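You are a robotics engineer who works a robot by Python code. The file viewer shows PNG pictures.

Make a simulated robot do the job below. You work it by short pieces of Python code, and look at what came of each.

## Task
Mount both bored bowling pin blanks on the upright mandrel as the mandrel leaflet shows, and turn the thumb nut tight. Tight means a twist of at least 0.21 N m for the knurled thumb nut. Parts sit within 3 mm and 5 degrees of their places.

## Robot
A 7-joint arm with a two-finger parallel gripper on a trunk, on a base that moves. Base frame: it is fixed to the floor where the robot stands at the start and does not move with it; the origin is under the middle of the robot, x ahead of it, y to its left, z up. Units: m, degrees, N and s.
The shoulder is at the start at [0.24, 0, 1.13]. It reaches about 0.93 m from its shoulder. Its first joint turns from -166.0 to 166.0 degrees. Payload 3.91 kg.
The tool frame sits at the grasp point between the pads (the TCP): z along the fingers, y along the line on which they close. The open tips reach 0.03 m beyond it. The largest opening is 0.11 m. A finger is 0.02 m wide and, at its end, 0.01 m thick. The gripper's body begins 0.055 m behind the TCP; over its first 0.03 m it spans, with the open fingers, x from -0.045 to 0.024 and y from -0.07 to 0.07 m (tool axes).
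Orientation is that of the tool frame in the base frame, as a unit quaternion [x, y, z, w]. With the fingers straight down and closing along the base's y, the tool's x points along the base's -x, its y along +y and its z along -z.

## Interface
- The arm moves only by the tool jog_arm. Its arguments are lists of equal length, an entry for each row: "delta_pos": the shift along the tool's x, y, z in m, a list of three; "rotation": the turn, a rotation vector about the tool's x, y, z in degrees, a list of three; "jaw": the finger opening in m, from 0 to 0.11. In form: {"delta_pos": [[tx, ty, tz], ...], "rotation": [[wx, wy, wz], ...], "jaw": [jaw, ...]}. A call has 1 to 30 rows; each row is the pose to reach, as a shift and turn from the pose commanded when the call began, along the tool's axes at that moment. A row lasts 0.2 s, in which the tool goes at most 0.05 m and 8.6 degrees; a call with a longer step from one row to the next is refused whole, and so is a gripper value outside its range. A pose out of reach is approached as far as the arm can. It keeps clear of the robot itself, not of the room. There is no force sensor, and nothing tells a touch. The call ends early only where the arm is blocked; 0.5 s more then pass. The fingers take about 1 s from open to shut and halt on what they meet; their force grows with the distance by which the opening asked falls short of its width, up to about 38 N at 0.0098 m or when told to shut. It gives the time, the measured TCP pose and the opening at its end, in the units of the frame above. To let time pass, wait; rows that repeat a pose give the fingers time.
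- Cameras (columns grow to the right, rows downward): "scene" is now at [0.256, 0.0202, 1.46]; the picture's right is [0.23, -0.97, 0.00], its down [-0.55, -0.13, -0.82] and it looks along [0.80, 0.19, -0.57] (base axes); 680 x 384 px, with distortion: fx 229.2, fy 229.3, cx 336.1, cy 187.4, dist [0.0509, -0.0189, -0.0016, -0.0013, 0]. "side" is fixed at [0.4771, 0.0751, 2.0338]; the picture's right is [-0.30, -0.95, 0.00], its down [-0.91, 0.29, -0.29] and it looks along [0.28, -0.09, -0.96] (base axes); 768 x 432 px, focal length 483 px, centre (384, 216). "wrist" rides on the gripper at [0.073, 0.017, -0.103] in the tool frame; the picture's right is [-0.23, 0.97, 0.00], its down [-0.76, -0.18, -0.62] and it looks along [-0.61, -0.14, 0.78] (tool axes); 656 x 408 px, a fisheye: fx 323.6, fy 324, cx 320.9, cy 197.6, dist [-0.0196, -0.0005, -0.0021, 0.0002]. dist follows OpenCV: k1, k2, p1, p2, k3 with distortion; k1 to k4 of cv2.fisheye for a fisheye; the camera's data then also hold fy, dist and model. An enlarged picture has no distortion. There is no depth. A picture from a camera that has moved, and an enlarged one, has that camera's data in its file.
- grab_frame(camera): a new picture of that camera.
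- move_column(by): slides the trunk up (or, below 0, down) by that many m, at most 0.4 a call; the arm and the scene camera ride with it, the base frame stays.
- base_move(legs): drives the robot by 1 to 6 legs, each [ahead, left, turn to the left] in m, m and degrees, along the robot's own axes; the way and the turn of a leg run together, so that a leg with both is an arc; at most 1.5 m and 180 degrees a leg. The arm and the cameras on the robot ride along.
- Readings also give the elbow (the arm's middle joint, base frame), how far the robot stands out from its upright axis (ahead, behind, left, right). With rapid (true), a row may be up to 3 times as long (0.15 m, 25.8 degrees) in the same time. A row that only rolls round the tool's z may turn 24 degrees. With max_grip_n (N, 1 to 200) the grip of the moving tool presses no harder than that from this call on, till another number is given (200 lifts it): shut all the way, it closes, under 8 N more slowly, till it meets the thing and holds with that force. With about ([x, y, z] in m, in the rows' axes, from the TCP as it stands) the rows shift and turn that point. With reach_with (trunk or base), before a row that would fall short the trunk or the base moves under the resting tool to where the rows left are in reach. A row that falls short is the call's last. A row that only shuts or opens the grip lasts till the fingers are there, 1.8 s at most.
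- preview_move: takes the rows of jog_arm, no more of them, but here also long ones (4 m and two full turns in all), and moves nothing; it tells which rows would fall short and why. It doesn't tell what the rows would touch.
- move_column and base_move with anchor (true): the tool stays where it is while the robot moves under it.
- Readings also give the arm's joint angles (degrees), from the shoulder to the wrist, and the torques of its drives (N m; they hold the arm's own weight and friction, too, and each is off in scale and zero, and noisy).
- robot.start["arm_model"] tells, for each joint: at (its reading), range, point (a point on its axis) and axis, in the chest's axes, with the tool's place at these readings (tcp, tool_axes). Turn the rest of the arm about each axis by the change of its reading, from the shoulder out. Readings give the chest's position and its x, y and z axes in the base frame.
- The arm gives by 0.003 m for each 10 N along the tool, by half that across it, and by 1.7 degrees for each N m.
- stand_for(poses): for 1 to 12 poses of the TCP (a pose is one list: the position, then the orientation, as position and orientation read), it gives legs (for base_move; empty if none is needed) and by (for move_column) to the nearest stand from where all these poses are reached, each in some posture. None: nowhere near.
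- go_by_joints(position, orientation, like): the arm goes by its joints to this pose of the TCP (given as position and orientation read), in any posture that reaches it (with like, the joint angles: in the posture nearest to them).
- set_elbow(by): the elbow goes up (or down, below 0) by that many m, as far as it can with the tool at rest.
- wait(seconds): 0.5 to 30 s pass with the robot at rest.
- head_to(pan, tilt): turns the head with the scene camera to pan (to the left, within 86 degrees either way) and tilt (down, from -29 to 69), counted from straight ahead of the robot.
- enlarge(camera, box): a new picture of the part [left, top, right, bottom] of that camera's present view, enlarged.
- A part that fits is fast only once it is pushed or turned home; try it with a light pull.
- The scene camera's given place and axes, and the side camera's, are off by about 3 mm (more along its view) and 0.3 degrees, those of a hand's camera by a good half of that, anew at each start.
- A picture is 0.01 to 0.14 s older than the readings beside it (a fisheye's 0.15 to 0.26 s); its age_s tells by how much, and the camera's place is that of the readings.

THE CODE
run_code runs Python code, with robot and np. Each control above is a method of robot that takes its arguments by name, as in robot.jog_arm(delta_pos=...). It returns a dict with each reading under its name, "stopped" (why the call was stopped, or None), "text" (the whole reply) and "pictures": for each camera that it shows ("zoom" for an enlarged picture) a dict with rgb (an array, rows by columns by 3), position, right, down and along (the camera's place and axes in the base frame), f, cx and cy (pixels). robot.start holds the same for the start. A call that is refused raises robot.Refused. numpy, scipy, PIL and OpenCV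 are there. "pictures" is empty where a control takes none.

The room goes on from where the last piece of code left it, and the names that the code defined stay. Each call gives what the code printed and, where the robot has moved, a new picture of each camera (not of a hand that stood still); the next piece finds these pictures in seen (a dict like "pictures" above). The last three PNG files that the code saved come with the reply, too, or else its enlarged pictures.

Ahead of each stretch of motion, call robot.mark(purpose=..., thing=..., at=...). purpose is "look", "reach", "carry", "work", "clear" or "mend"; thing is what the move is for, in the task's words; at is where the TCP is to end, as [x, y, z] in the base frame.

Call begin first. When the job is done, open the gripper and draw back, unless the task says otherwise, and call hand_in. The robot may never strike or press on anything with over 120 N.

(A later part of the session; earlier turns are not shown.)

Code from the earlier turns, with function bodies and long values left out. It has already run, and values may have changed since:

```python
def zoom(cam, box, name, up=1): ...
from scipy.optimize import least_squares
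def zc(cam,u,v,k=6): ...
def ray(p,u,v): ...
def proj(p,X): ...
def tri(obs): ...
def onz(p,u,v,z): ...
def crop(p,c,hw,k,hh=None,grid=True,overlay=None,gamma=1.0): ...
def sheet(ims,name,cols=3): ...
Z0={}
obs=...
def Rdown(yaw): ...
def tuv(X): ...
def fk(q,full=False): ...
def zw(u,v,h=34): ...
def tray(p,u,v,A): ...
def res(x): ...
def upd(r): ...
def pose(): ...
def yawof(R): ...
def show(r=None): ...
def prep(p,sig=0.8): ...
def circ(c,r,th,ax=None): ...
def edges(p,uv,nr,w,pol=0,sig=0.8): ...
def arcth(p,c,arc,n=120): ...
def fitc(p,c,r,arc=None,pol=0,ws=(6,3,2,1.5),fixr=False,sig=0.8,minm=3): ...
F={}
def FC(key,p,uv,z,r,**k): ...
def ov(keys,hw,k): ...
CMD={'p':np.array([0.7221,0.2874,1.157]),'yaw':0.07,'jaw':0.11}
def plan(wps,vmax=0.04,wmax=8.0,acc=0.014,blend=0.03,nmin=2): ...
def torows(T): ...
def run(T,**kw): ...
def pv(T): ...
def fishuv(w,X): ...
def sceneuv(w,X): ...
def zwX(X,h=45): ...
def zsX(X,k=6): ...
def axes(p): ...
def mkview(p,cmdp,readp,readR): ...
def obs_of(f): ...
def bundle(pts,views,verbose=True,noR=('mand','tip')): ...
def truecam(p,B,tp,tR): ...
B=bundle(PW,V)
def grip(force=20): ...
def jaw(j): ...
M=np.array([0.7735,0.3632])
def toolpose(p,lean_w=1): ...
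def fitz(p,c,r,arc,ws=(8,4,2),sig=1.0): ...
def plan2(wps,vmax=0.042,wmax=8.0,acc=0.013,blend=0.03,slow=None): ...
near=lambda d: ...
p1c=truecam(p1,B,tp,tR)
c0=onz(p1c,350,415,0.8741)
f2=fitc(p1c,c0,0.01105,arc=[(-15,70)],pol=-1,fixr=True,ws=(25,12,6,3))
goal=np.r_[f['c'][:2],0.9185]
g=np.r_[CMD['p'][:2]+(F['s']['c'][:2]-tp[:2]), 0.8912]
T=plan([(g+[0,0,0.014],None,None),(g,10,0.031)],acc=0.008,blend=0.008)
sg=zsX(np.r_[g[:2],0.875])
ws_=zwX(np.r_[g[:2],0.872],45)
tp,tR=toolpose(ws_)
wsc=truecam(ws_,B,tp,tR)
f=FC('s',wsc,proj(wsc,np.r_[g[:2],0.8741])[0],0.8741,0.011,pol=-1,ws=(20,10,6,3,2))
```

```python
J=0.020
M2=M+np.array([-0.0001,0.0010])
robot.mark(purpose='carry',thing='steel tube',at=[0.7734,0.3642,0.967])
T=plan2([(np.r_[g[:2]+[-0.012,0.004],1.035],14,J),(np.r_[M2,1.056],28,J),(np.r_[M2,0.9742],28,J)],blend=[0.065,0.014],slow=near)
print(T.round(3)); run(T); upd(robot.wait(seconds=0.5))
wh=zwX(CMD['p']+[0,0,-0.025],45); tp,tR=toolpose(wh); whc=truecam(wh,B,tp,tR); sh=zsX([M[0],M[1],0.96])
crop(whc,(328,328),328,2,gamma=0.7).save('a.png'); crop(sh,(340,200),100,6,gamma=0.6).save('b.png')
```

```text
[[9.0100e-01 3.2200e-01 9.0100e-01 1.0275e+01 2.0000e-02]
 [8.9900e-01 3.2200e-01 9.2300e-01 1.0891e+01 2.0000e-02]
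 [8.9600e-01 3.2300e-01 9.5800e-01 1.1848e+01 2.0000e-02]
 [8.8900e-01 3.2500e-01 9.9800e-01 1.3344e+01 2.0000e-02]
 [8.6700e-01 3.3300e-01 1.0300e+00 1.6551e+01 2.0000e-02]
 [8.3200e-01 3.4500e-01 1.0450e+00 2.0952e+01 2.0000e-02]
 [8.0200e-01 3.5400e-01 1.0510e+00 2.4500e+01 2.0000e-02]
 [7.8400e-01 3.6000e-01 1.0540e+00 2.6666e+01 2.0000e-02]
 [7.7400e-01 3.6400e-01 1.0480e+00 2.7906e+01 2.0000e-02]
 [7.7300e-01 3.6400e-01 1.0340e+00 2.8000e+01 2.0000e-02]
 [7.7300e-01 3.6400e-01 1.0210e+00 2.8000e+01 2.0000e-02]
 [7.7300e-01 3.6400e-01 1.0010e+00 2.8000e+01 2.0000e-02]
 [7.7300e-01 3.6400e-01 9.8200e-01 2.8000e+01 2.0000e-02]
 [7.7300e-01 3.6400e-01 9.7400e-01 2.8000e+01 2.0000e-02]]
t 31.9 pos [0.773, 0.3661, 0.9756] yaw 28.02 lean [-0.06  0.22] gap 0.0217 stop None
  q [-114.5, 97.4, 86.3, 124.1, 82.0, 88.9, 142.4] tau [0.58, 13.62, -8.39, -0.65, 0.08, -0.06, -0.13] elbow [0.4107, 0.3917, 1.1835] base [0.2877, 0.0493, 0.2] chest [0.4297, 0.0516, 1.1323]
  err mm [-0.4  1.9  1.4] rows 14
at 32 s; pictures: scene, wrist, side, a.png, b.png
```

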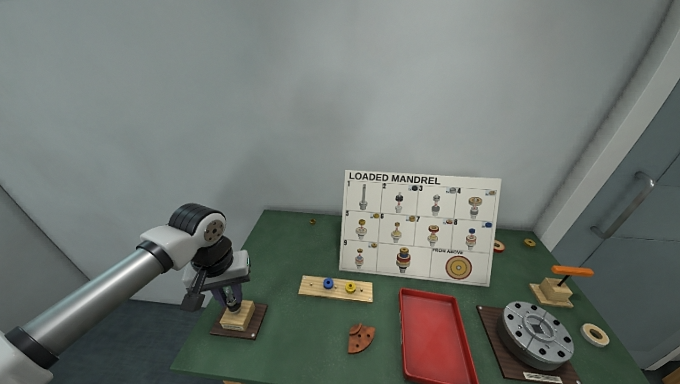

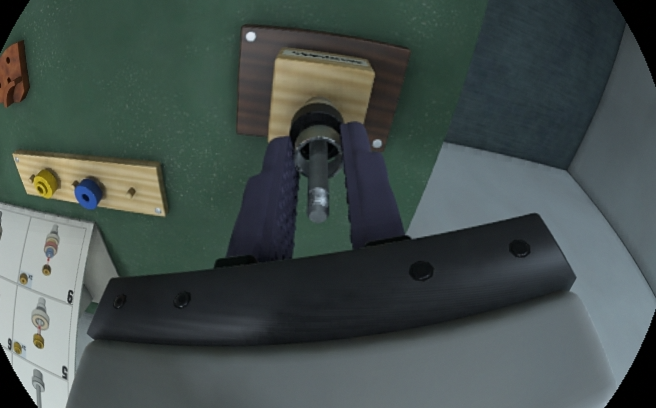

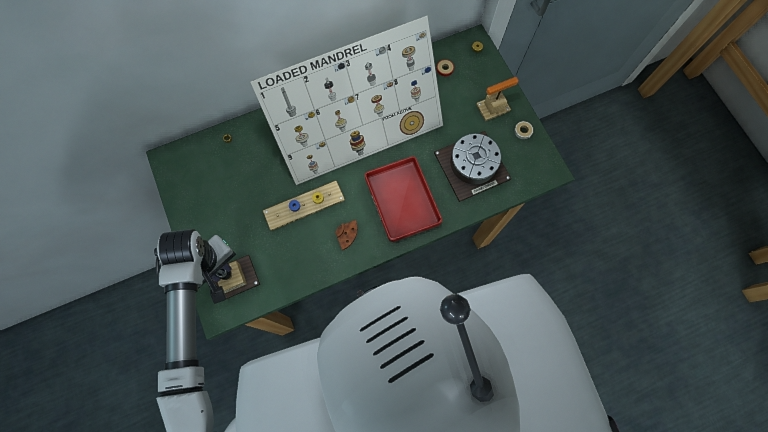

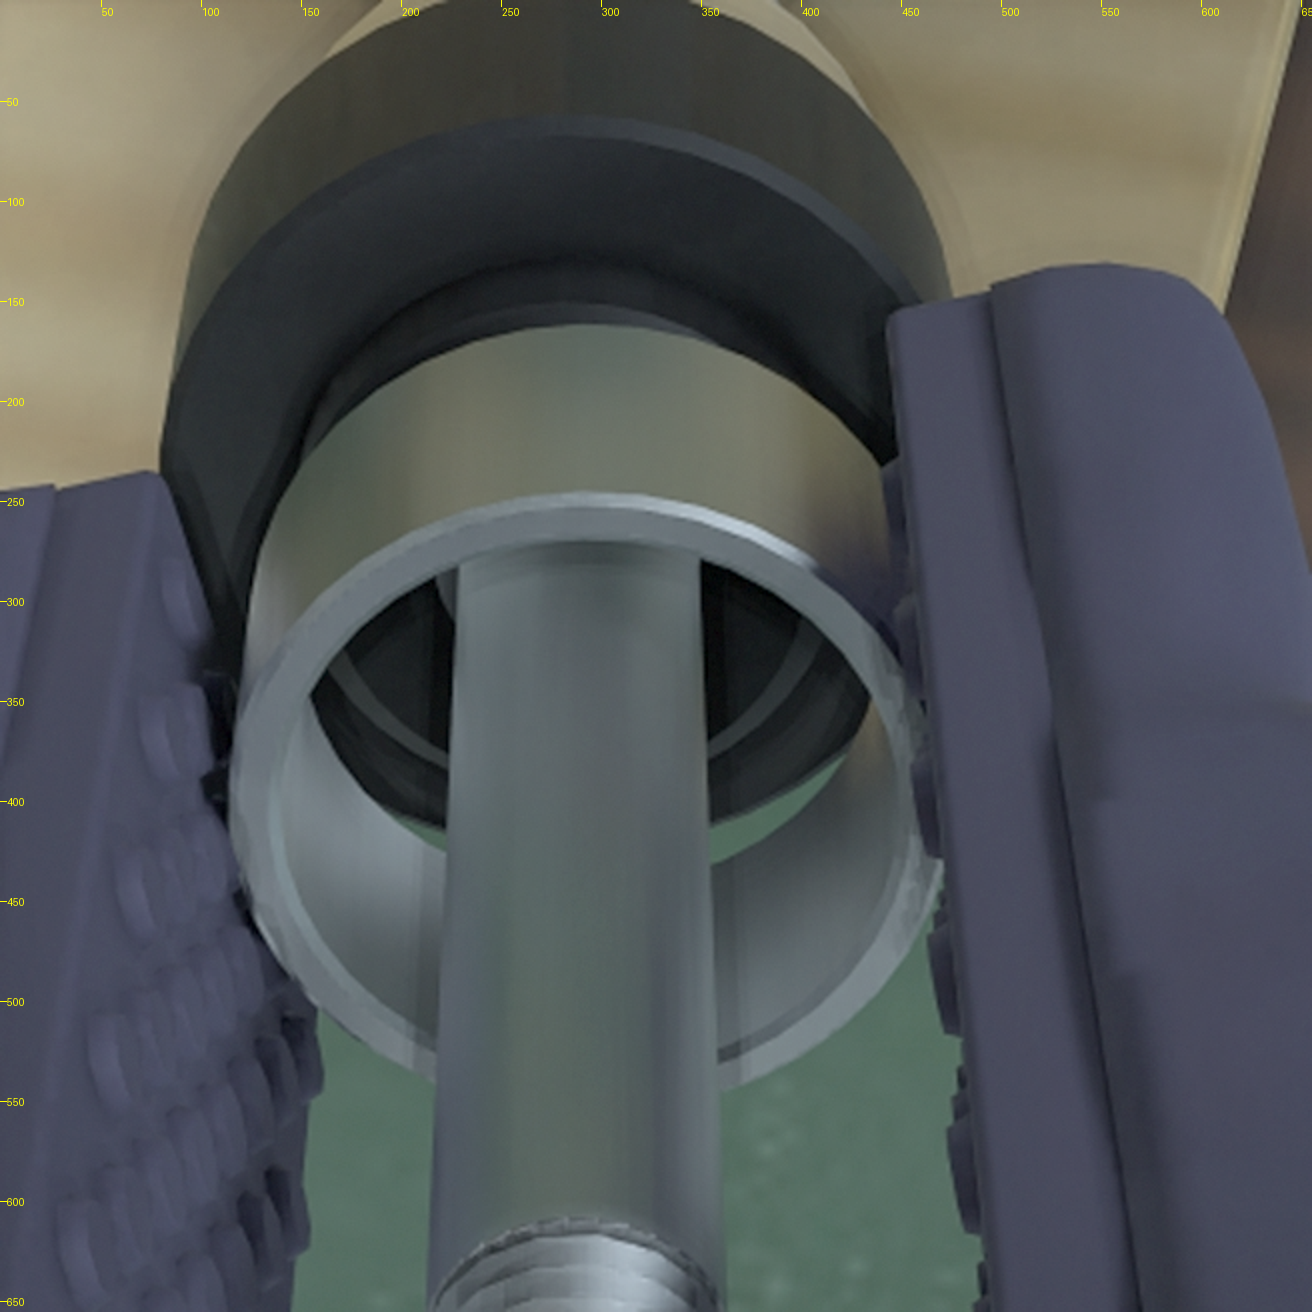

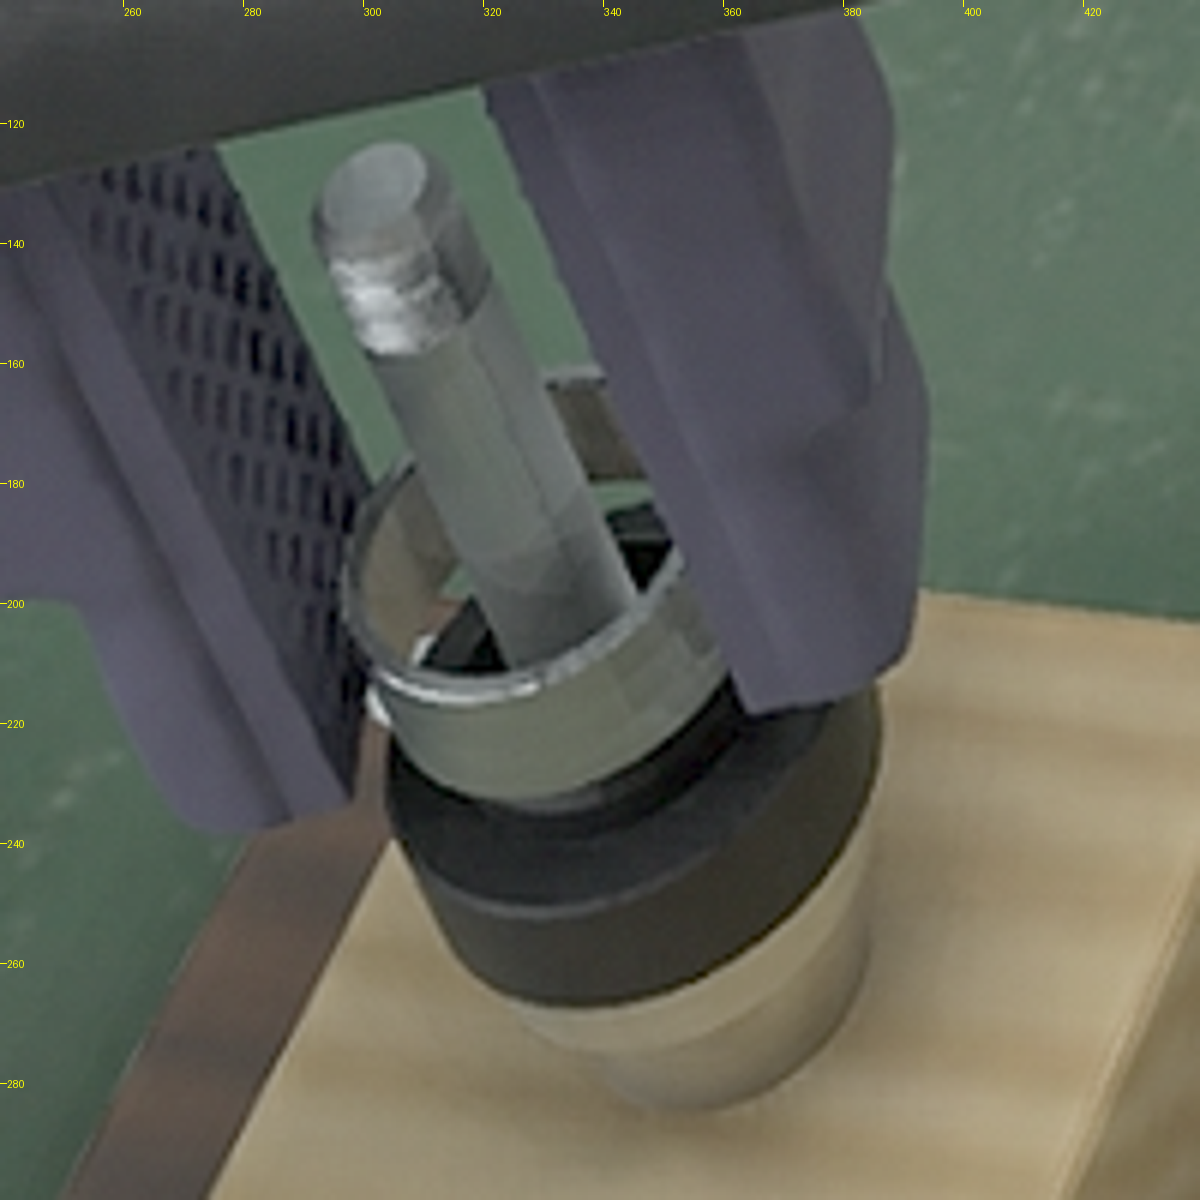

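```python
def rel(fw_h,fw_t,fs_h,fs_t):
    """held minus target in xy, and the error of the assumed height difference"""
    A=[];b=[]
    for fh,ft in ((fw_h,fw_t),(fs_h,fs_t)):
        d=fh['c']-fh['p']['position']; k=d[:2]/d[2]; e=(fh['c']-ft['c'])[:2]
        A+=[[1,0,-k[0]],[0,1,-k[1]]]; b+=list(e); print('   offset by one camera',(e*1e3).round(2))
    A.append([0,0,0.15]); b.append(0)
    x=np.linalg.lstsq(np.array(A),np.array(b),rcond=None)[0]; print('dx,dy,dz mm',(x*1e3).round(2),'res',((np.array(A)@x-b)*1e3).round(2)); return x
zh=tp[2]-0.01697
a=FC('h',whc,(293,398),zh,0.01105,ws=(10,6,3,2),arc=[(-65,65),(115,150),(-150,-115)])
b=FC('t',whc,(281,238),0.9377,0.0139,ws=(10,6,3,2),arc=[(-85,85)],sig=1.0)
DS=np.array([0.0022,0.0053,0])
c=FC('sh',sh,proj(sh,np.r_[M,zh]+DS)[0],zh,0.01105,ws=(3,2,1.5,1),arc=[(-100,60),(160,200)],pol=-1)
d=FC('st',sh,proj(sh,np.r_[M,0.9377]+DS)[0],0.9377,0.0139,ws=(3,2,1.5,1),arc=[(-90,90)],minm=1.5)
x=rel(a,b,c,d); print(tp)
sheet([ov(['h','t'],300,1),ov(['sh','st'],60,5)],'a.png')
```

```text
h [0.7729 0.3644 0.9577] D 22.07 mad 0.20 64
t [0.7681 0.3625 0.9377] D 25.87 mad 0.31 20
sh [0.7746 0.3685 0.9577] D 20.98 mad 0.20 50
st [0.7768 0.369  0.9377] D 28.99 mad 0.28 61
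   offset by one camera [4.76 1.95]
   offset by one camera [-2.15 -0.43]
dx,dy,dz mm [ 1.4   0.82 -0.18] res [-3.47 -1.15  3.47  1.15 -0.03]
[0.77332617 0.36444921 0.97467185]
at 32 s; pictures: a.png
```

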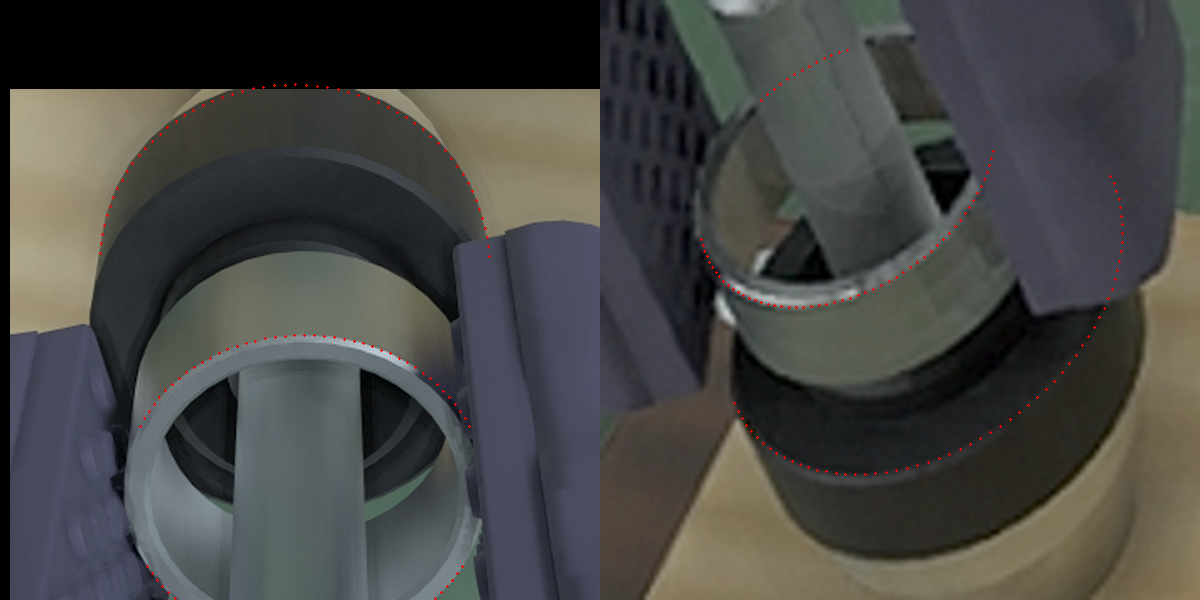

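```python
def gradimg(p,sig):
    key='_d%.1f'%sig
    if key not in p:
        g=prep(p,sig); p[key]=(np.gradient(g,axis=1),np.gradient(g,axis=0))
    return p[key]
def fitm(key,p,c,model,span=0.002,step=0.0001,sig=1.0,freez=False,cap=6):
    """model: list of (dz, r, arcs); one common axis."""
    gx,gy=gradimg(p,sig); c=np.array(c,float)
    P3=[];N=[]
    for dz,r,arc in model:
        cc=c+[0,0,dz]; th=arcth(p,cc,arc); X=circ(cc,r,th); uv=proj(p,X); tg=proj(p,circ(cc,r,th+1e-3))-uv
        nr=np.c_[tg[:,1],-tg[:,0]]; nr/=np.linalg.norm(nr,axis=1)[:,None]; P3.append(X);N.append(nr)
    P3=np.vstack(P3);N=np.vstack(N); o=np.arange(-span,span+1e-9,step); OX,OY=np.meshgrid(o,o); O=np.c_[OX.ravel(),OY.ravel(),0*OX.ravel()]
    U=proj(p,(O[:,None]+P3[None]).reshape(-1,3))-0.5; H,W=gx.shape[:2]
    iu=np.clip(U[:,0].round().astype(int),0,W-1); iv=np.clip(U[:,1].round().astype(int),0,H-1); Nn=np.tile(N,(len(O),1))
    m=np.linalg.norm(gx[iv,iu]*Nn[:,:1]+gy[iv,iu]*Nn[:,1:],axis=1)-0.7*np.linalg.norm(gx[iv,iu]*Nn[:,1:]-gy[iv,iu]*Nn[:,:1],axis=1)
    sc=np.clip(m,0,cap).reshape(len(O),-1).mean(1); x=O[sc.argmax()].copy()
    for w in (2,1.5):
        e,mm=edges(p,proj(p,P3+x),N,w,0,0.8); k=mm>1.5
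        s=least_squares(lambda y:np.r_[((proj(p,P3+y)-e)*N).sum(1)[k],y[2]*(1 if freez else 1e7)],x,loss='cauchy',f_scale=0.4,x_scale=1e-3); x=s.x
    f=dict(c=c+x,p=p,uv=proj(p,P3+x),mad=float(np.median(abs(s.fun))),r=model[0][1]); F[key]=f
    print(key,(f['c']*1e3).round(2),'mad %.2f n %d/%d'%(f['mad'],k.sum(),len(k))); return f
a=fitm('h',whc,np.r_[M2,zh],[(0,0.01105,[(-65,65),(115,150),(-150,-115)]),(-0.0111,0.01105,[(-60,60)])])
b=fitm('t',whc,np.r_[M2,0.9377],[(0,0.0139,[(-85,60)]),(-0.011,0.0139,[(-80,-25),(25,80)])])
c=fitm('sh',sh,np.r_[M,zh]+DS,[(0,0.01105,[(-90,60),(165,190)]),(-0.0111,0.01105,[(-70,50)])],sig=0.8)
d=fitm('st',sh,np.r_[M,0.9377]+DS,[(0,0.0139,[(-80,40)]),(-0.011,0.0139,[(-80,80)])],sig=0.8)
x=rel(a,b,c,d); print(tp)
sheet([ov(['h','t'],300,1),ov(['sh','st'],60,5)],'a.png')
```

```text
h [772.94 364.44 957.7 ] mad 0.47 n 107/108
t [773.06 363.69 937.7 ] mad 0.32 n 76/85
sh [775.24 368.7  957.7 ] mad 0.18 n 91/100
st [775.43 368.29 937.7 ] mad 0.16 n 93/93
   offset by one camera [-0.12  0.74]
   offset by one camera [-0.19  0.41]
dx,dy,dz mm [ 0.13  0.78 -0.54] res [-0.07 -0.05  0.07  0.05 -0.08]
[0.77332617 0.36444921 0.97467185]
at 32 s; pictures: a.png
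```

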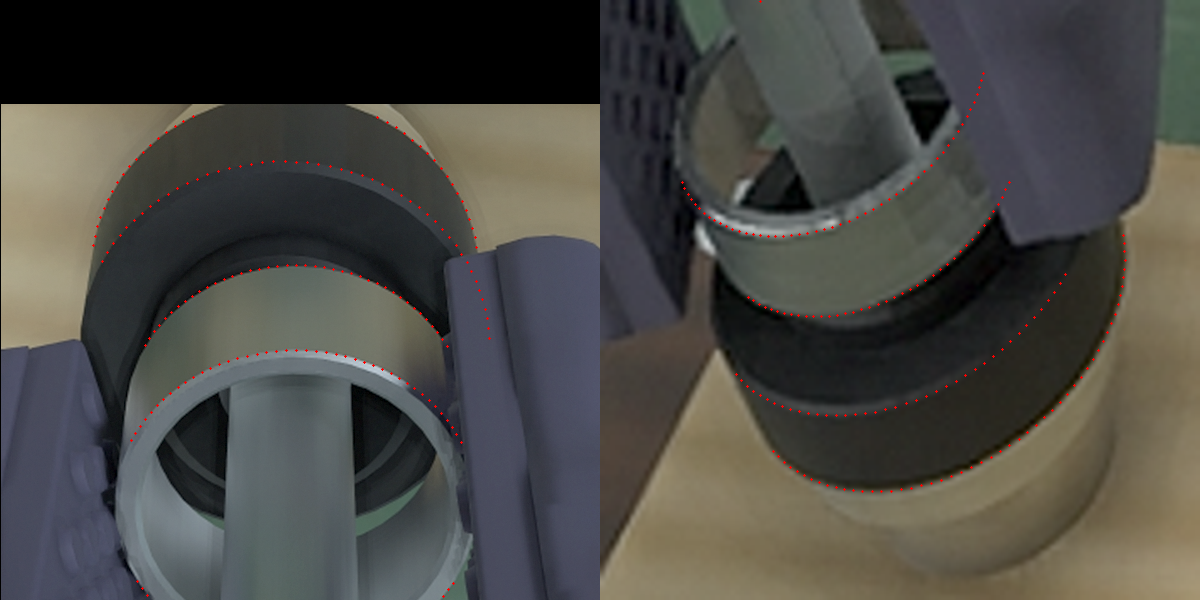

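```python
M3=CMD['p'][:2]-np.array([0.0,0.0007])
run(np.array([np.r_[M3,z,28,J] for z in (0.9725,0.9702,0.968,0.9665)])); upd(robot.wait(seconds=0.5))
wh=zwX(CMD['p']+[0,0,-0.025],45); tp,tR=toolpose(wh); whc=truecam(wh,B,tp,tR); sh=zsX([M[0],M[1],0.96])
zh=tp[2]-0.01697
a=fitm('h',whc,np.r_[M2,zh],[(0,0.01105,[(-65,65),(115,150),(-150,-115)]),(-0.0111,0.01105,[(-60,60)])])
b=fitm('t',whc,np.r_[M2,0.9377],[(0,0.0139,[(-70,50)]),(-0.011,0.0139,[(-70,-25),(25,60)])])
c=fitm('sh',sh,np.r_[M,zh]+DS,[(0,0.01105,[(-90,60),(165,190)]),(-0.0111,0.01105,[(-70,50)])],sig=0.8)
d=fitm('st',sh,np.r_[M,0.9377]+DS,[(0,0.0139,[(-80,40)]),(-0.011,0.0139,[(-80,80)])],sig=0.8)
x=rel(a,b,c,d); print(tp)
sheet([ov(['h','t'],300,1),ov(['sh','st'],60,5)],'a.png')
```

```text
t 33.4 pos [0.7731, 0.364, 0.9666] yaw 28.02 lean [0. 0.] gap 0.0218 stop None
  q [-114.4, 97.0, 87.2, 124.3, 82.8, 88.4, 142.1] tau [0.09, 13.08, -8.44, -0.74, 0.05, -0.08, -0.05] elbow [0.412, 0.392, 1.1802] base [0.2877, 0.0494, 0.2] chest [0.4297, 0.0517, 1.1323]
  err mm [-0.3  0.5  0.1] rows 4
h [772.92 363.69 949.87] mad 0.24 n 107/108
t [772.73 363.91 937.7 ] mad 0.21 n 62/67
sh [775.63 368.16 949.87] mad 0.20 n 93/100
st [775.4  368.52 937.7 ] mad 0.24 n 89/93
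   offset by one camera [ 0.19 -0.22]
   offset by one camera [ 0.22 -0.36]
dx,dy,dz mm [ 0.34 -0.2  -0.27] res [-0.   -0.01  0.    0.01 -0.04]
[0.77324288 0.3636346  0.96684168]
at 34 s; pictures: scene, wrist, side, a.png
```

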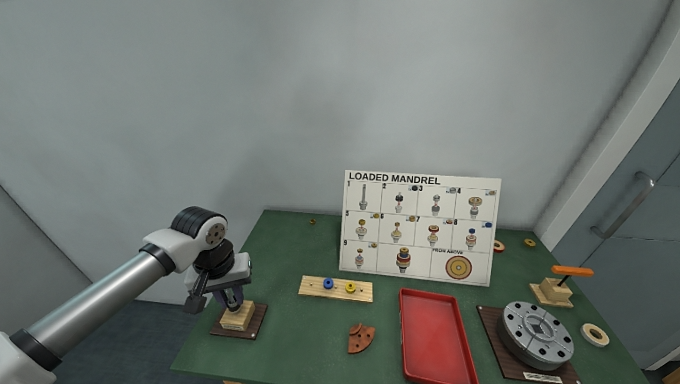

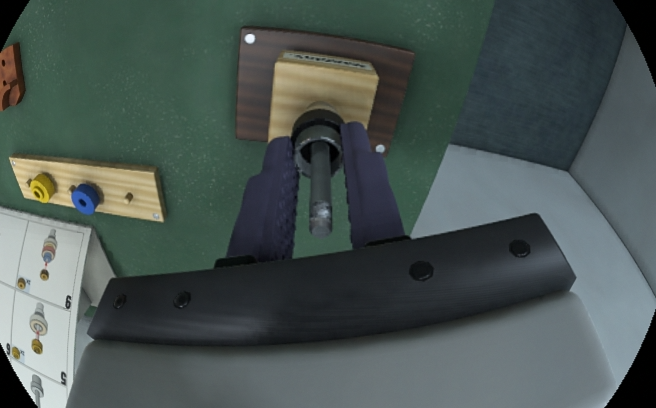

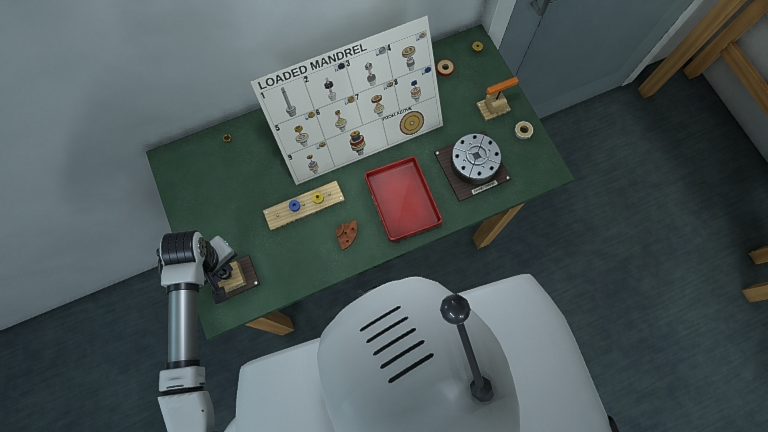

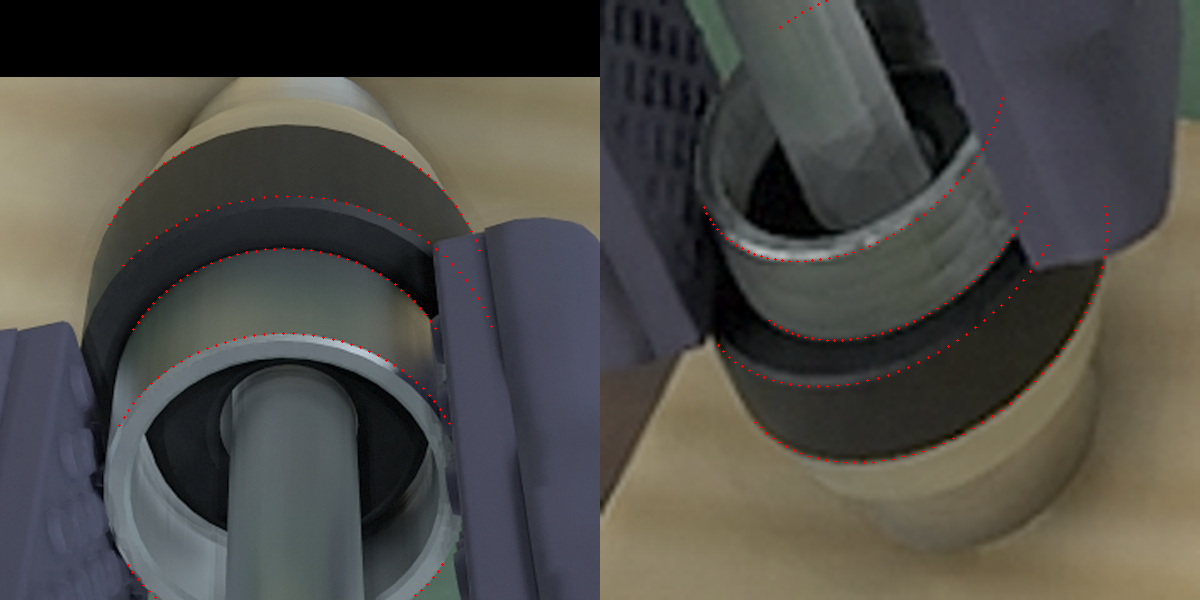

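```python
robot.mark(purpose='clear',thing='steel tube',at=[0.7734,0.3635,1.05])
jaw(0.034)
goal=np.array([0.9305,-0.4585,0.926])
T=plan2([(np.r_[M3,1.066],28,0.034),([0.87,0.14,1.06],None,0.066),([0.90,-0.22,1.05],None,0.066),(np.r_[goal[:2]+[-0.004,0.012],1.04],6,0.066),(goal,6,0.066)],blend=[0.025,0.1,0.1,0.06],vmax=0.046)
T[:,4]=np.where(np.arange(len(T))<4,0.034,0.066)
print(T.round(3)); pv(T)
```

```text
t 34.7 pos [0.7731, 0.364, 0.9666] yaw 27.88 lean [-0.06  0.22] gap 0.0339 stop None
  q [-114.4, 97.0, 87.2, 124.4, 82.9, 88.4, 142.1] tau [0.54, 13.39, -8.14, -0.8, 0.05, 0.03, -0.07] elbow [0.412, 0.392, 1.1802] base [0.2877, 0.0494, 0.2] chest [0.4297, 0.0516, 1.1323]
  err mm [-0.3  0.5  0.1] rows 1
[[ 7.7300e-01  3.6400e-01  9.7600e-01  2.8000e+01  3.4000e-02]
 [ 7.7300e-01  3.6400e-01  9.9900e-01  2.8000e+01  3.4000e-02]
 [ 7.7300e-01  3.6400e-01  1.0330e+00  2.8000e+01  3.4000e-02]
 [ 7.8200e-01  3.4400e-01  1.0650e+00  2.7448e+01  3.4000e-02]
 [ 7.9900e-01  3.0300e-01  1.0640e+00  2.6267e+01  6.6000e-02]
 [ 8.1700e-01  2.6200e-01  1.0630e+00  2.5087e+01  6.6000e-02]
 [ 8.3500e-01  2.2100e-01  1.0620e+00  2.3906e+01  6.6000e-02]
 [ 8.5000e-01  1.7900e-01  1.0610e+00  2.2717e+01  6.6000e-02]
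 [ 8.6300e-01  1.3600e-01  1.0600e+00  2.1521e+01  6.6000e-02]
 [ 8.7200e-01  9.3000e-02  1.0590e+00  2.0326e+01  6.6000e-02]
 [ 8.7800e-01  4.8000e-02  1.0570e+00  1.9138e+01  6.6000e-02]
 [ 8.8100e-01  4.0000e-03  1.0560e+00  1.7957e+01  6.6000e-02]
 [ 8.8500e-01 -4.1000e-02  1.0550e+00  1.6776e+01  6.6000e-02]
 [ 8.8900e-01 -8.5000e-02  1.0540e+00  1.5596e+01  6.6000e-02]
 [ 8.9300e-01 -1.3000e-01  1.0520e+00  1.4415e+01  6.6000e-02]
 [ 8.9600e-01 -1.7400e-01  1.0510e+00  1.3234e+01  6.6000e-02]
 [ 9.0100e-01 -2.1900e-01  1.0500e+00  1.2054e+01  6.6000e-02]
 [ 9.0500e-01 -2.6300e-01  1.0480e+00  1.0873e+01  6.6000e-02]
 [ 9.1000e-01 -3.0800e-01  1.0460e+00  9.6920e+00  6.6000e-02]
 [ 9.1500e-01 -3.5200e-01  1.0440e+00  8.5110e+00  6.6000e-02]
 [ 9.2100e-01 -3.9600e-01  1.0420e+00  7.3330e+00  6.6000e-02]
 [ 9.2600e-01 -4.3600e-01  1.0230e+00  6.3290e+00  6.6000e-02]
 [ 9.2800e-01 -4.5200e-01  9.8500e-01  6.0020e+00  6.6000e-02]
 [ 9.3000e-01 -4.5600e-01  9.5300e-01  6.0000e+00  6.6000e-02]
 [ 9.3000e-01 -4.5800e-01  9.3300e-01  6.0000e+00  6.6000e-02]
 [ 9.3000e-01 -4.5800e-01  9.2600e-01  6.0000e+00  6.6000e-02]]
every row is in reach
at 35 s; pictures: scene, wrist, side
```

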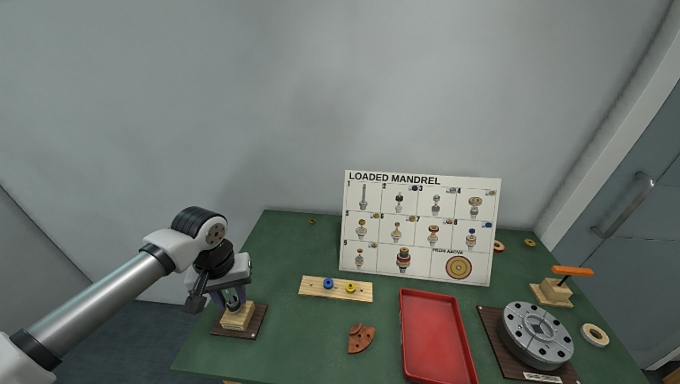

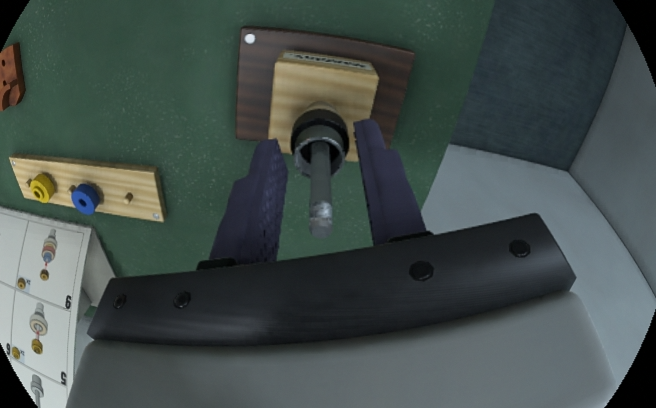

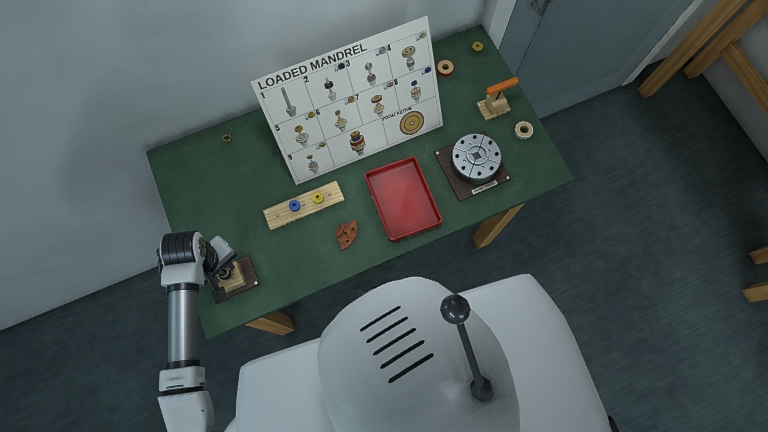

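```python
robot.mark(purpose='reach',thing='white bowling pin blank',at=[0.9305,-0.4585,0.891])
run(T); upd(robot.wait(seconds=0.5))
p=zwX(np.r_[goal[:2],0.872],60); tp,tR=toolpose(p); pc=truecam(p,B,tp,tR); print(tp)
crop(pc,(328,328),328,2,gamma=0.8).save('a.png')
sm=zsX([M[0],M[1],0.96]); crop(sm,(340,200),100,5,gamma=0.6).save('b.png')
```

```text
t 40.3 pos [0.9307, -0.4584, 0.9264] yaw 6.19 lean [ 0.13 -0.22] gap 0.0659 stop None
  q [20.1, 95.5, 98.6, 64.1, 81.4, 84.6, 90.4] tau [0.09, 21.96, -7.87, -0.97, 0.09, -0.07, -0.14] elbow [0.8585, -0.1054, 1.1583] base [0.2877, 0.0494, 0.2] chest [0.4283, 0.0498, 1.1291]
  err mm [0.2 0.1 0.4] rows 26
[ 0.93066594 -0.45821134  0.92642774]
at 41 s; pictures: scene, wrist, side, a.png, b.png
```

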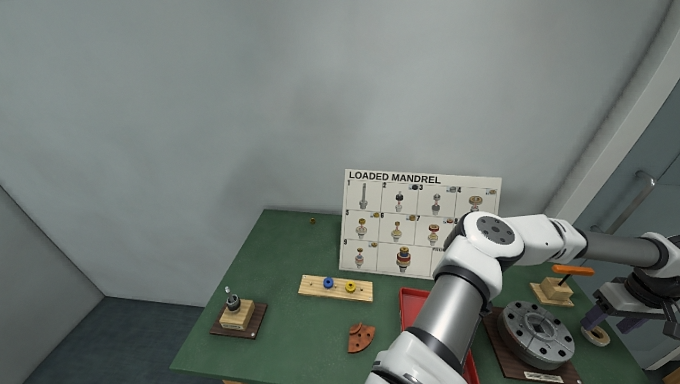

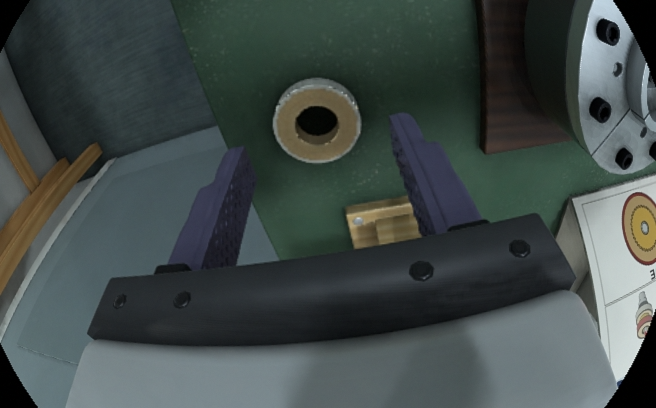

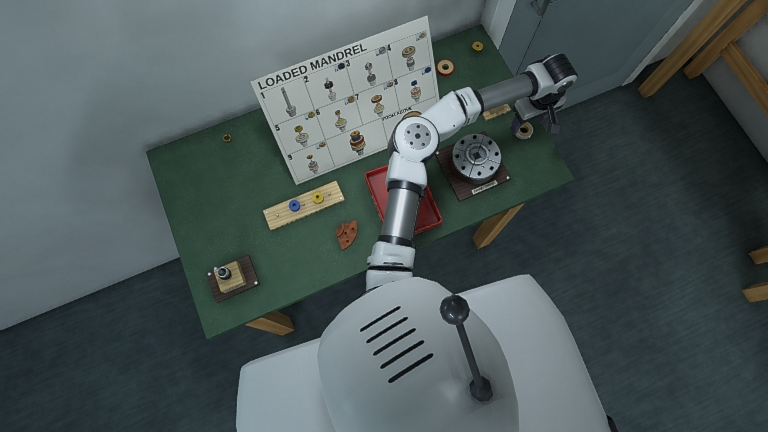

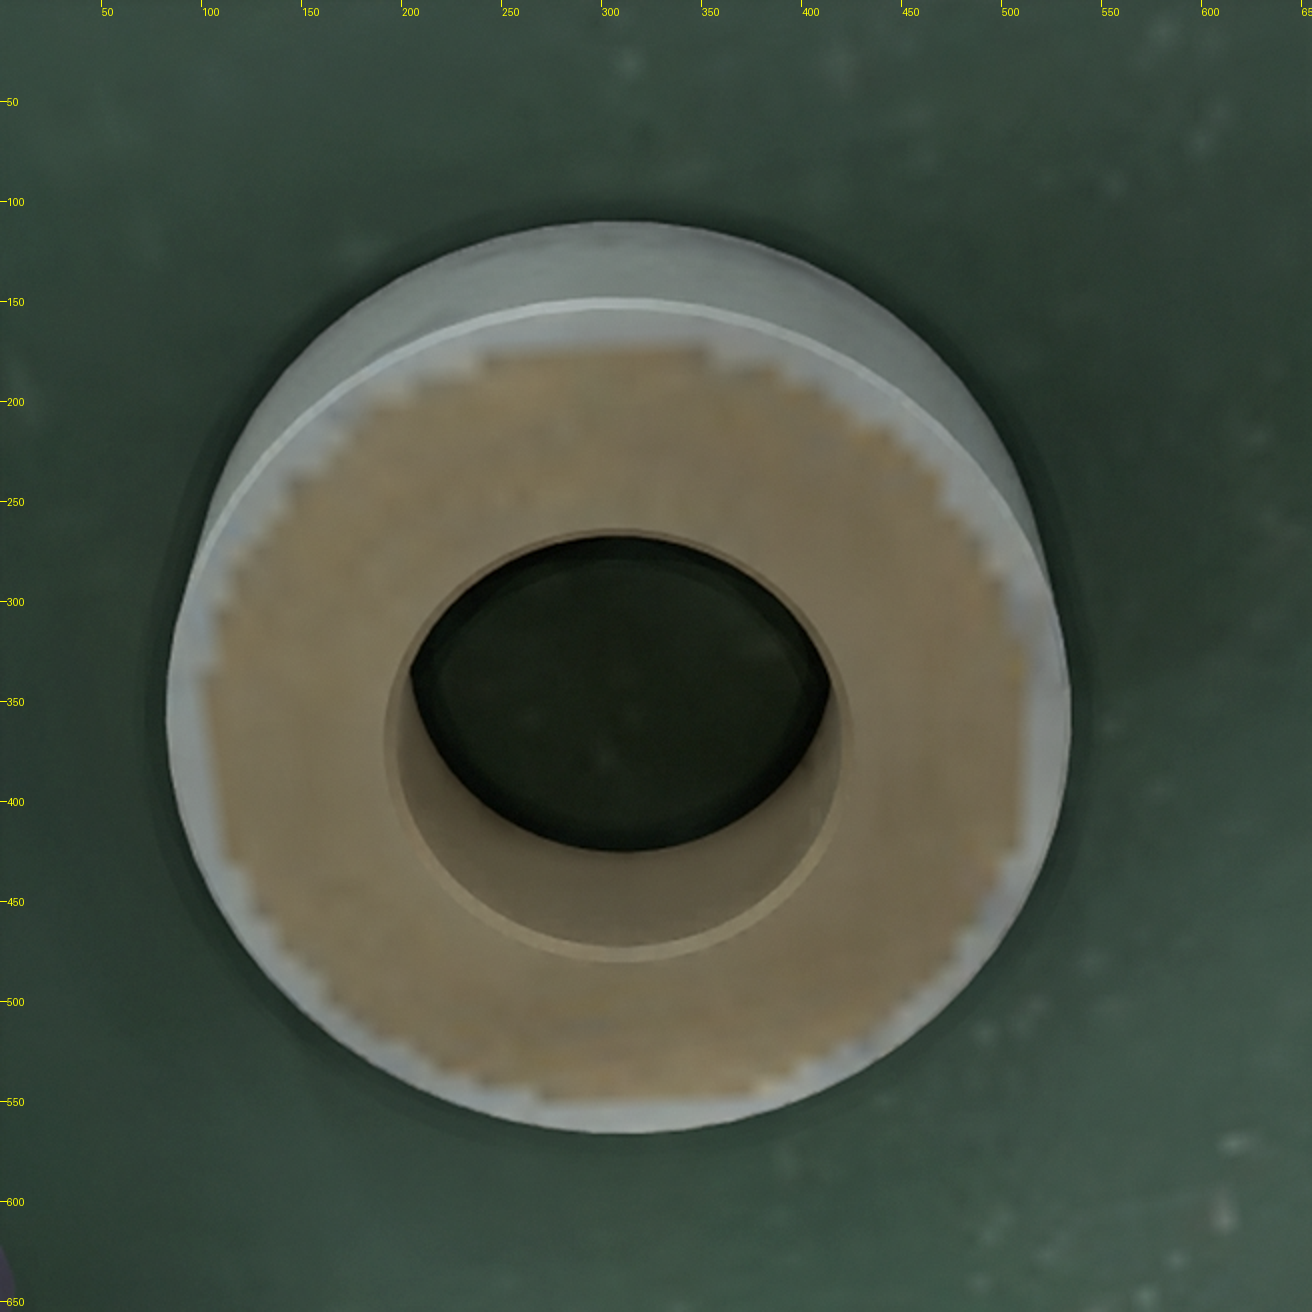

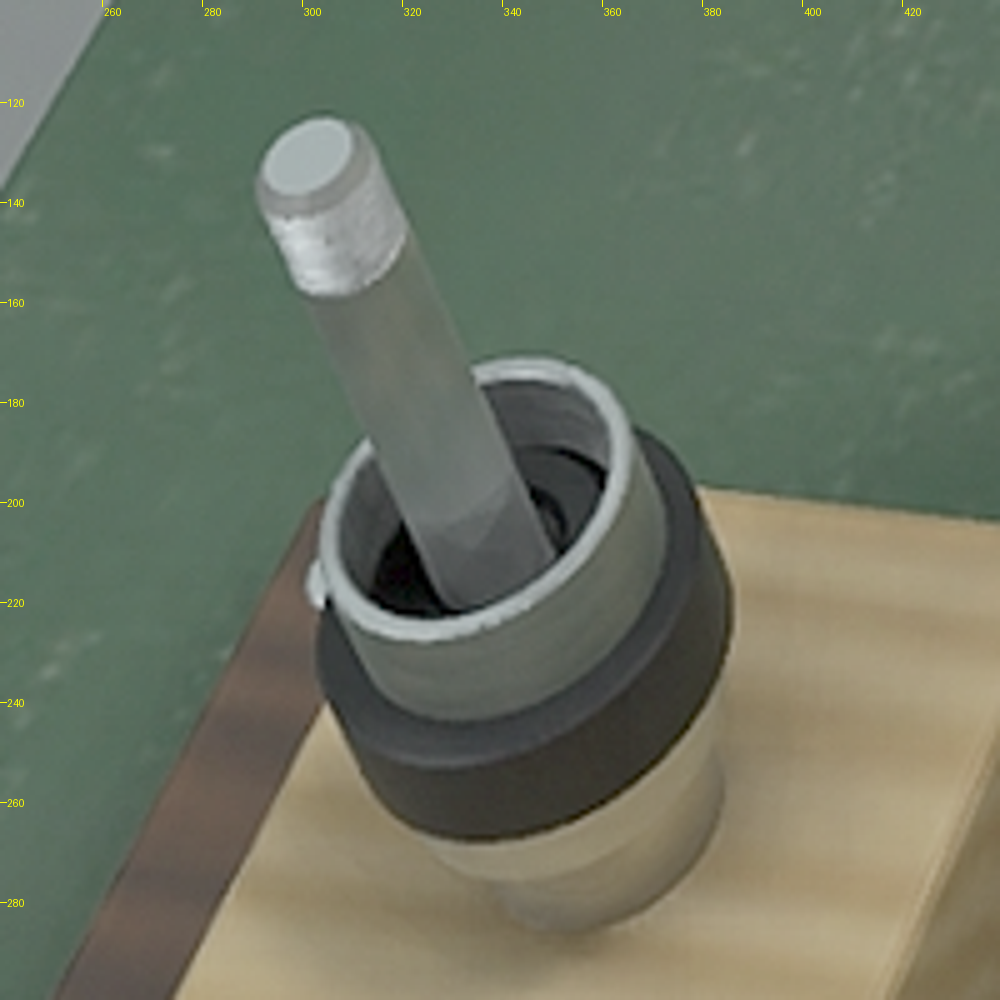

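```python
f=FC('wo',pc,(309,358),0.8741,0.0230,ws=(8,4,2),arc=[(70,290)])
fi=FC('wi',pc,(310,370),0.8741,0.0113,ws=(4,2,1.5),arc=[(-55,55),(110,250)],minm=1.5)
f2=FC('wo2',pc,(309,358),0.8741,0.0230,ws=(4,2,1.5),arc=[(-60,60),(80,280)])
print('bottom',fitz(pc,f2['c']-[0,0,0.011],f2['r'],[(-50,50)]))
ov(['wo2','wi'],260,2).save('a.png')
c=fitm('sh',sm,np.r_[M,0.9496]+DS,[(0,0.01105,[(-150,150)]),(-0.0111,0.01105,[(-70,70)])],sig=0.8)
d=fitm('st',sm,np.r_[M,0.9377]+DS,[(0,0.0139,[(-80,120)]),(-0.011,0.0139,[(-80,80)])],sig=0.8)
ft=fitm('stip',sm,np.r_[M,0.9951]+DS,[(0,0.00296,None)],sig=0.8)
# size check of the blank from the side camera against the bushings
for n,z,r0 in [('white',0.8751,0.023),('red',0.8748,0.023),('brass',0.8748,0.009),('nut',0.8787,0.0145),('blue',0.8896,0.0139),('steel',0.8755,0.011)]:
    p=Z0[n][1]; FC(('side',n),p,obs[n][1],z,r0,ws=(3,2,1.5),arc=[(80,280)] if n!='steel' and n!='brass' else None,pol=-1 if n in('steel','brass') else 0)
```

```text
wo [ 0.9297 -0.4596  0.8741] D 45.78 mad 1.03 66
wi [ 0.9313 -0.4597  0.8741] D 22.97 mad 0.11 84
wo2 [ 0.9291 -0.4596  0.8741] D 46.64 mad 0.69 90
bottom 0.866310221803148
sh [775.8  368.27 949.6 ] mad 0.25 n 148/148
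st [775.42 368.35 937.7 ] mad 0.19 n 120/120
stip [775.24 368.81 995.1 ] mad 0.12 n 120/120
('side', 'white') [ 0.9308 -0.4588  0.8751] D 46.90 mad 0.08 67
('side', 'red') [ 1.1741 -0.3231  0.8748] D 45.25 mad 0.43 67
('side', 'brass') [1.1447 0.2981 0.8748] D 19.30 mad 0.15 120
('side', 'nut') [ 1.208  -0.4313  0.8787] D 29.68 mad 0.26 67
('side', 'blue') [0.9044 0.1745 0.8896] D 27.99 mad 0.14 67
('side', 'steel') [0.8477 0.2945 0.8755] D 22.14 mad 0.13 120
at 41 s; pictures: a.png
```

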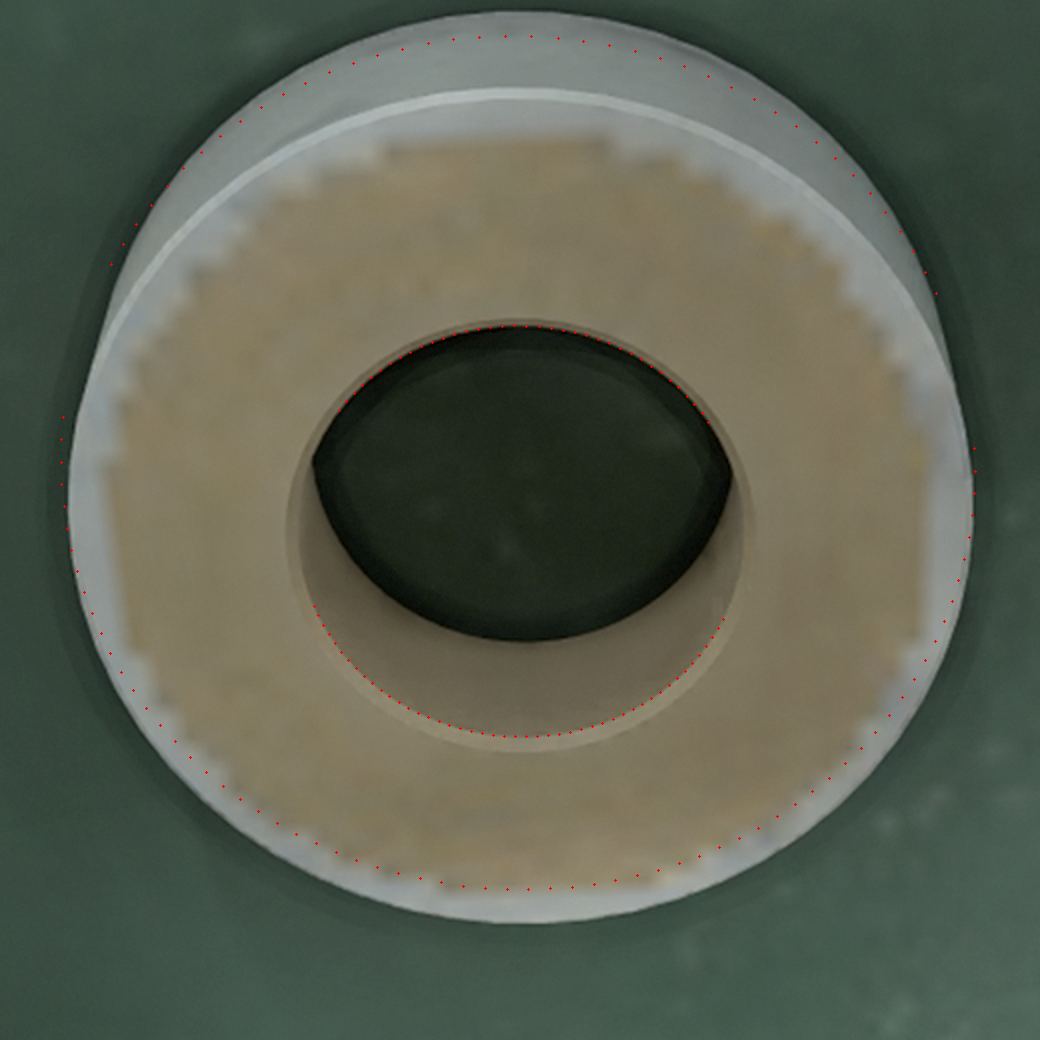

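```python
f2=fitc(pc,fi['c'],0.02335,arc=[(-60,60),(80,280)],ws=(3,2,1.5)); print(f2['c'],f2['r']*2,f2['mad'])
print('bottom',fitz(pc,f2['c']-[0,0,0.0105],f2['r'],[(-50,50)]), fitz(pc,fi['c']-[0,0,0.0105],fi['r'],[(130,230)]))
print(tp,CMD)
```

```text
[ 0.93135772 -0.45973109  0.8741    ] 0.04650360125523908 0.17135464799253547
bottom 0.8629137748434704 0.8633218687238416
[ 0.93066594 -0.45821134  0.92642774] {'p': array([ 0.9305, -0.4585,  0.926 ]), 'yaw': 6.0, 'jaw': 0.066}
at 41 s; pictures: none, as the robot has not moved
```

```python
g=np.r_[CMD['p'][:2]+(f2['c'][:2]-tp[:2]), 0.8911]; print(g)
robot.mark(purpose='reach',thing='white bowling pin blank',at=[float(x) for x in g])
T=plan([(g+[0,0,0.016],None,None),(g,6,0.057)],acc=0.009,blend=0.01); T[:,4]=0.057
run(T)
J=0.0435
r=run(np.array([np.r_[CMD['p'],CMD['yaw'],J]]),max_grip_n=7.5)
p=zwX(np.r_[g[:2],0.872],70); tp,tR=toolpose(p); pc=truecam(p,B,tp,tR)
WH=lambda ro,ri,h:[(0,ro,[(-45,45),(140,220)]),(0,ri,[(-50,50),(110,250)]),(-h,ro,[(-40,40)])]
a=fitm('h',pc,np.r_[g[:2],0.8741],WH(0.02327,0.0115,0.0111),freez=True)
print('in tool',tR.inv().apply(a['c']-tp)*1e3); ov(['h'],320,1).save('a.png')
```

```text
[ 0.93119178 -0.46001974  0.8911    ]
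t 42.4 pos [0.9304, -0.4589, 0.8919] yaw 5.84 lean [0. 0.] gap 0.058 stop None
  q [20.8, 92.7, 100.1, 63.1, 82.9, 82.1, 91.0] tau [0.54, 21.4, -7.65, -0.73, 0.0, 0.01, -0.05] elbow [0.8552, -0.109, 1.138] base [0.2877, 0.0494, 0.2] chest [0.4283, 0.0498, 1.1291]
  err mm [-0.8  1.1  0.8] rows 4
t 43.6 pos [0.9303, -0.4588, 0.8918] yaw 5.84 lean [0. 0.] gap 0.0461 stop None
  q [20.8, 92.7, 100.1, 63.1, 82.9, 82.1, 91.0] tau [0.5, 21.53, -7.86, -0.88, 0.0, 0.04, -0.09] elbow [0.8552, -0.109, 1.138] base [0.2877, 0.0494, 0.2] chest [0.4283, 0.0498, 1.1291]
  err mm [-0.9  1.2  0.7] rows 1
h [ 931.28 -459.72  873.68] mad 0.31 n 165/165
in tool [-2.51654441e-01 -5.99691472e-03  1.74178763e+01]
at 44 s; pictures: scene, wrist, side, a.png
```

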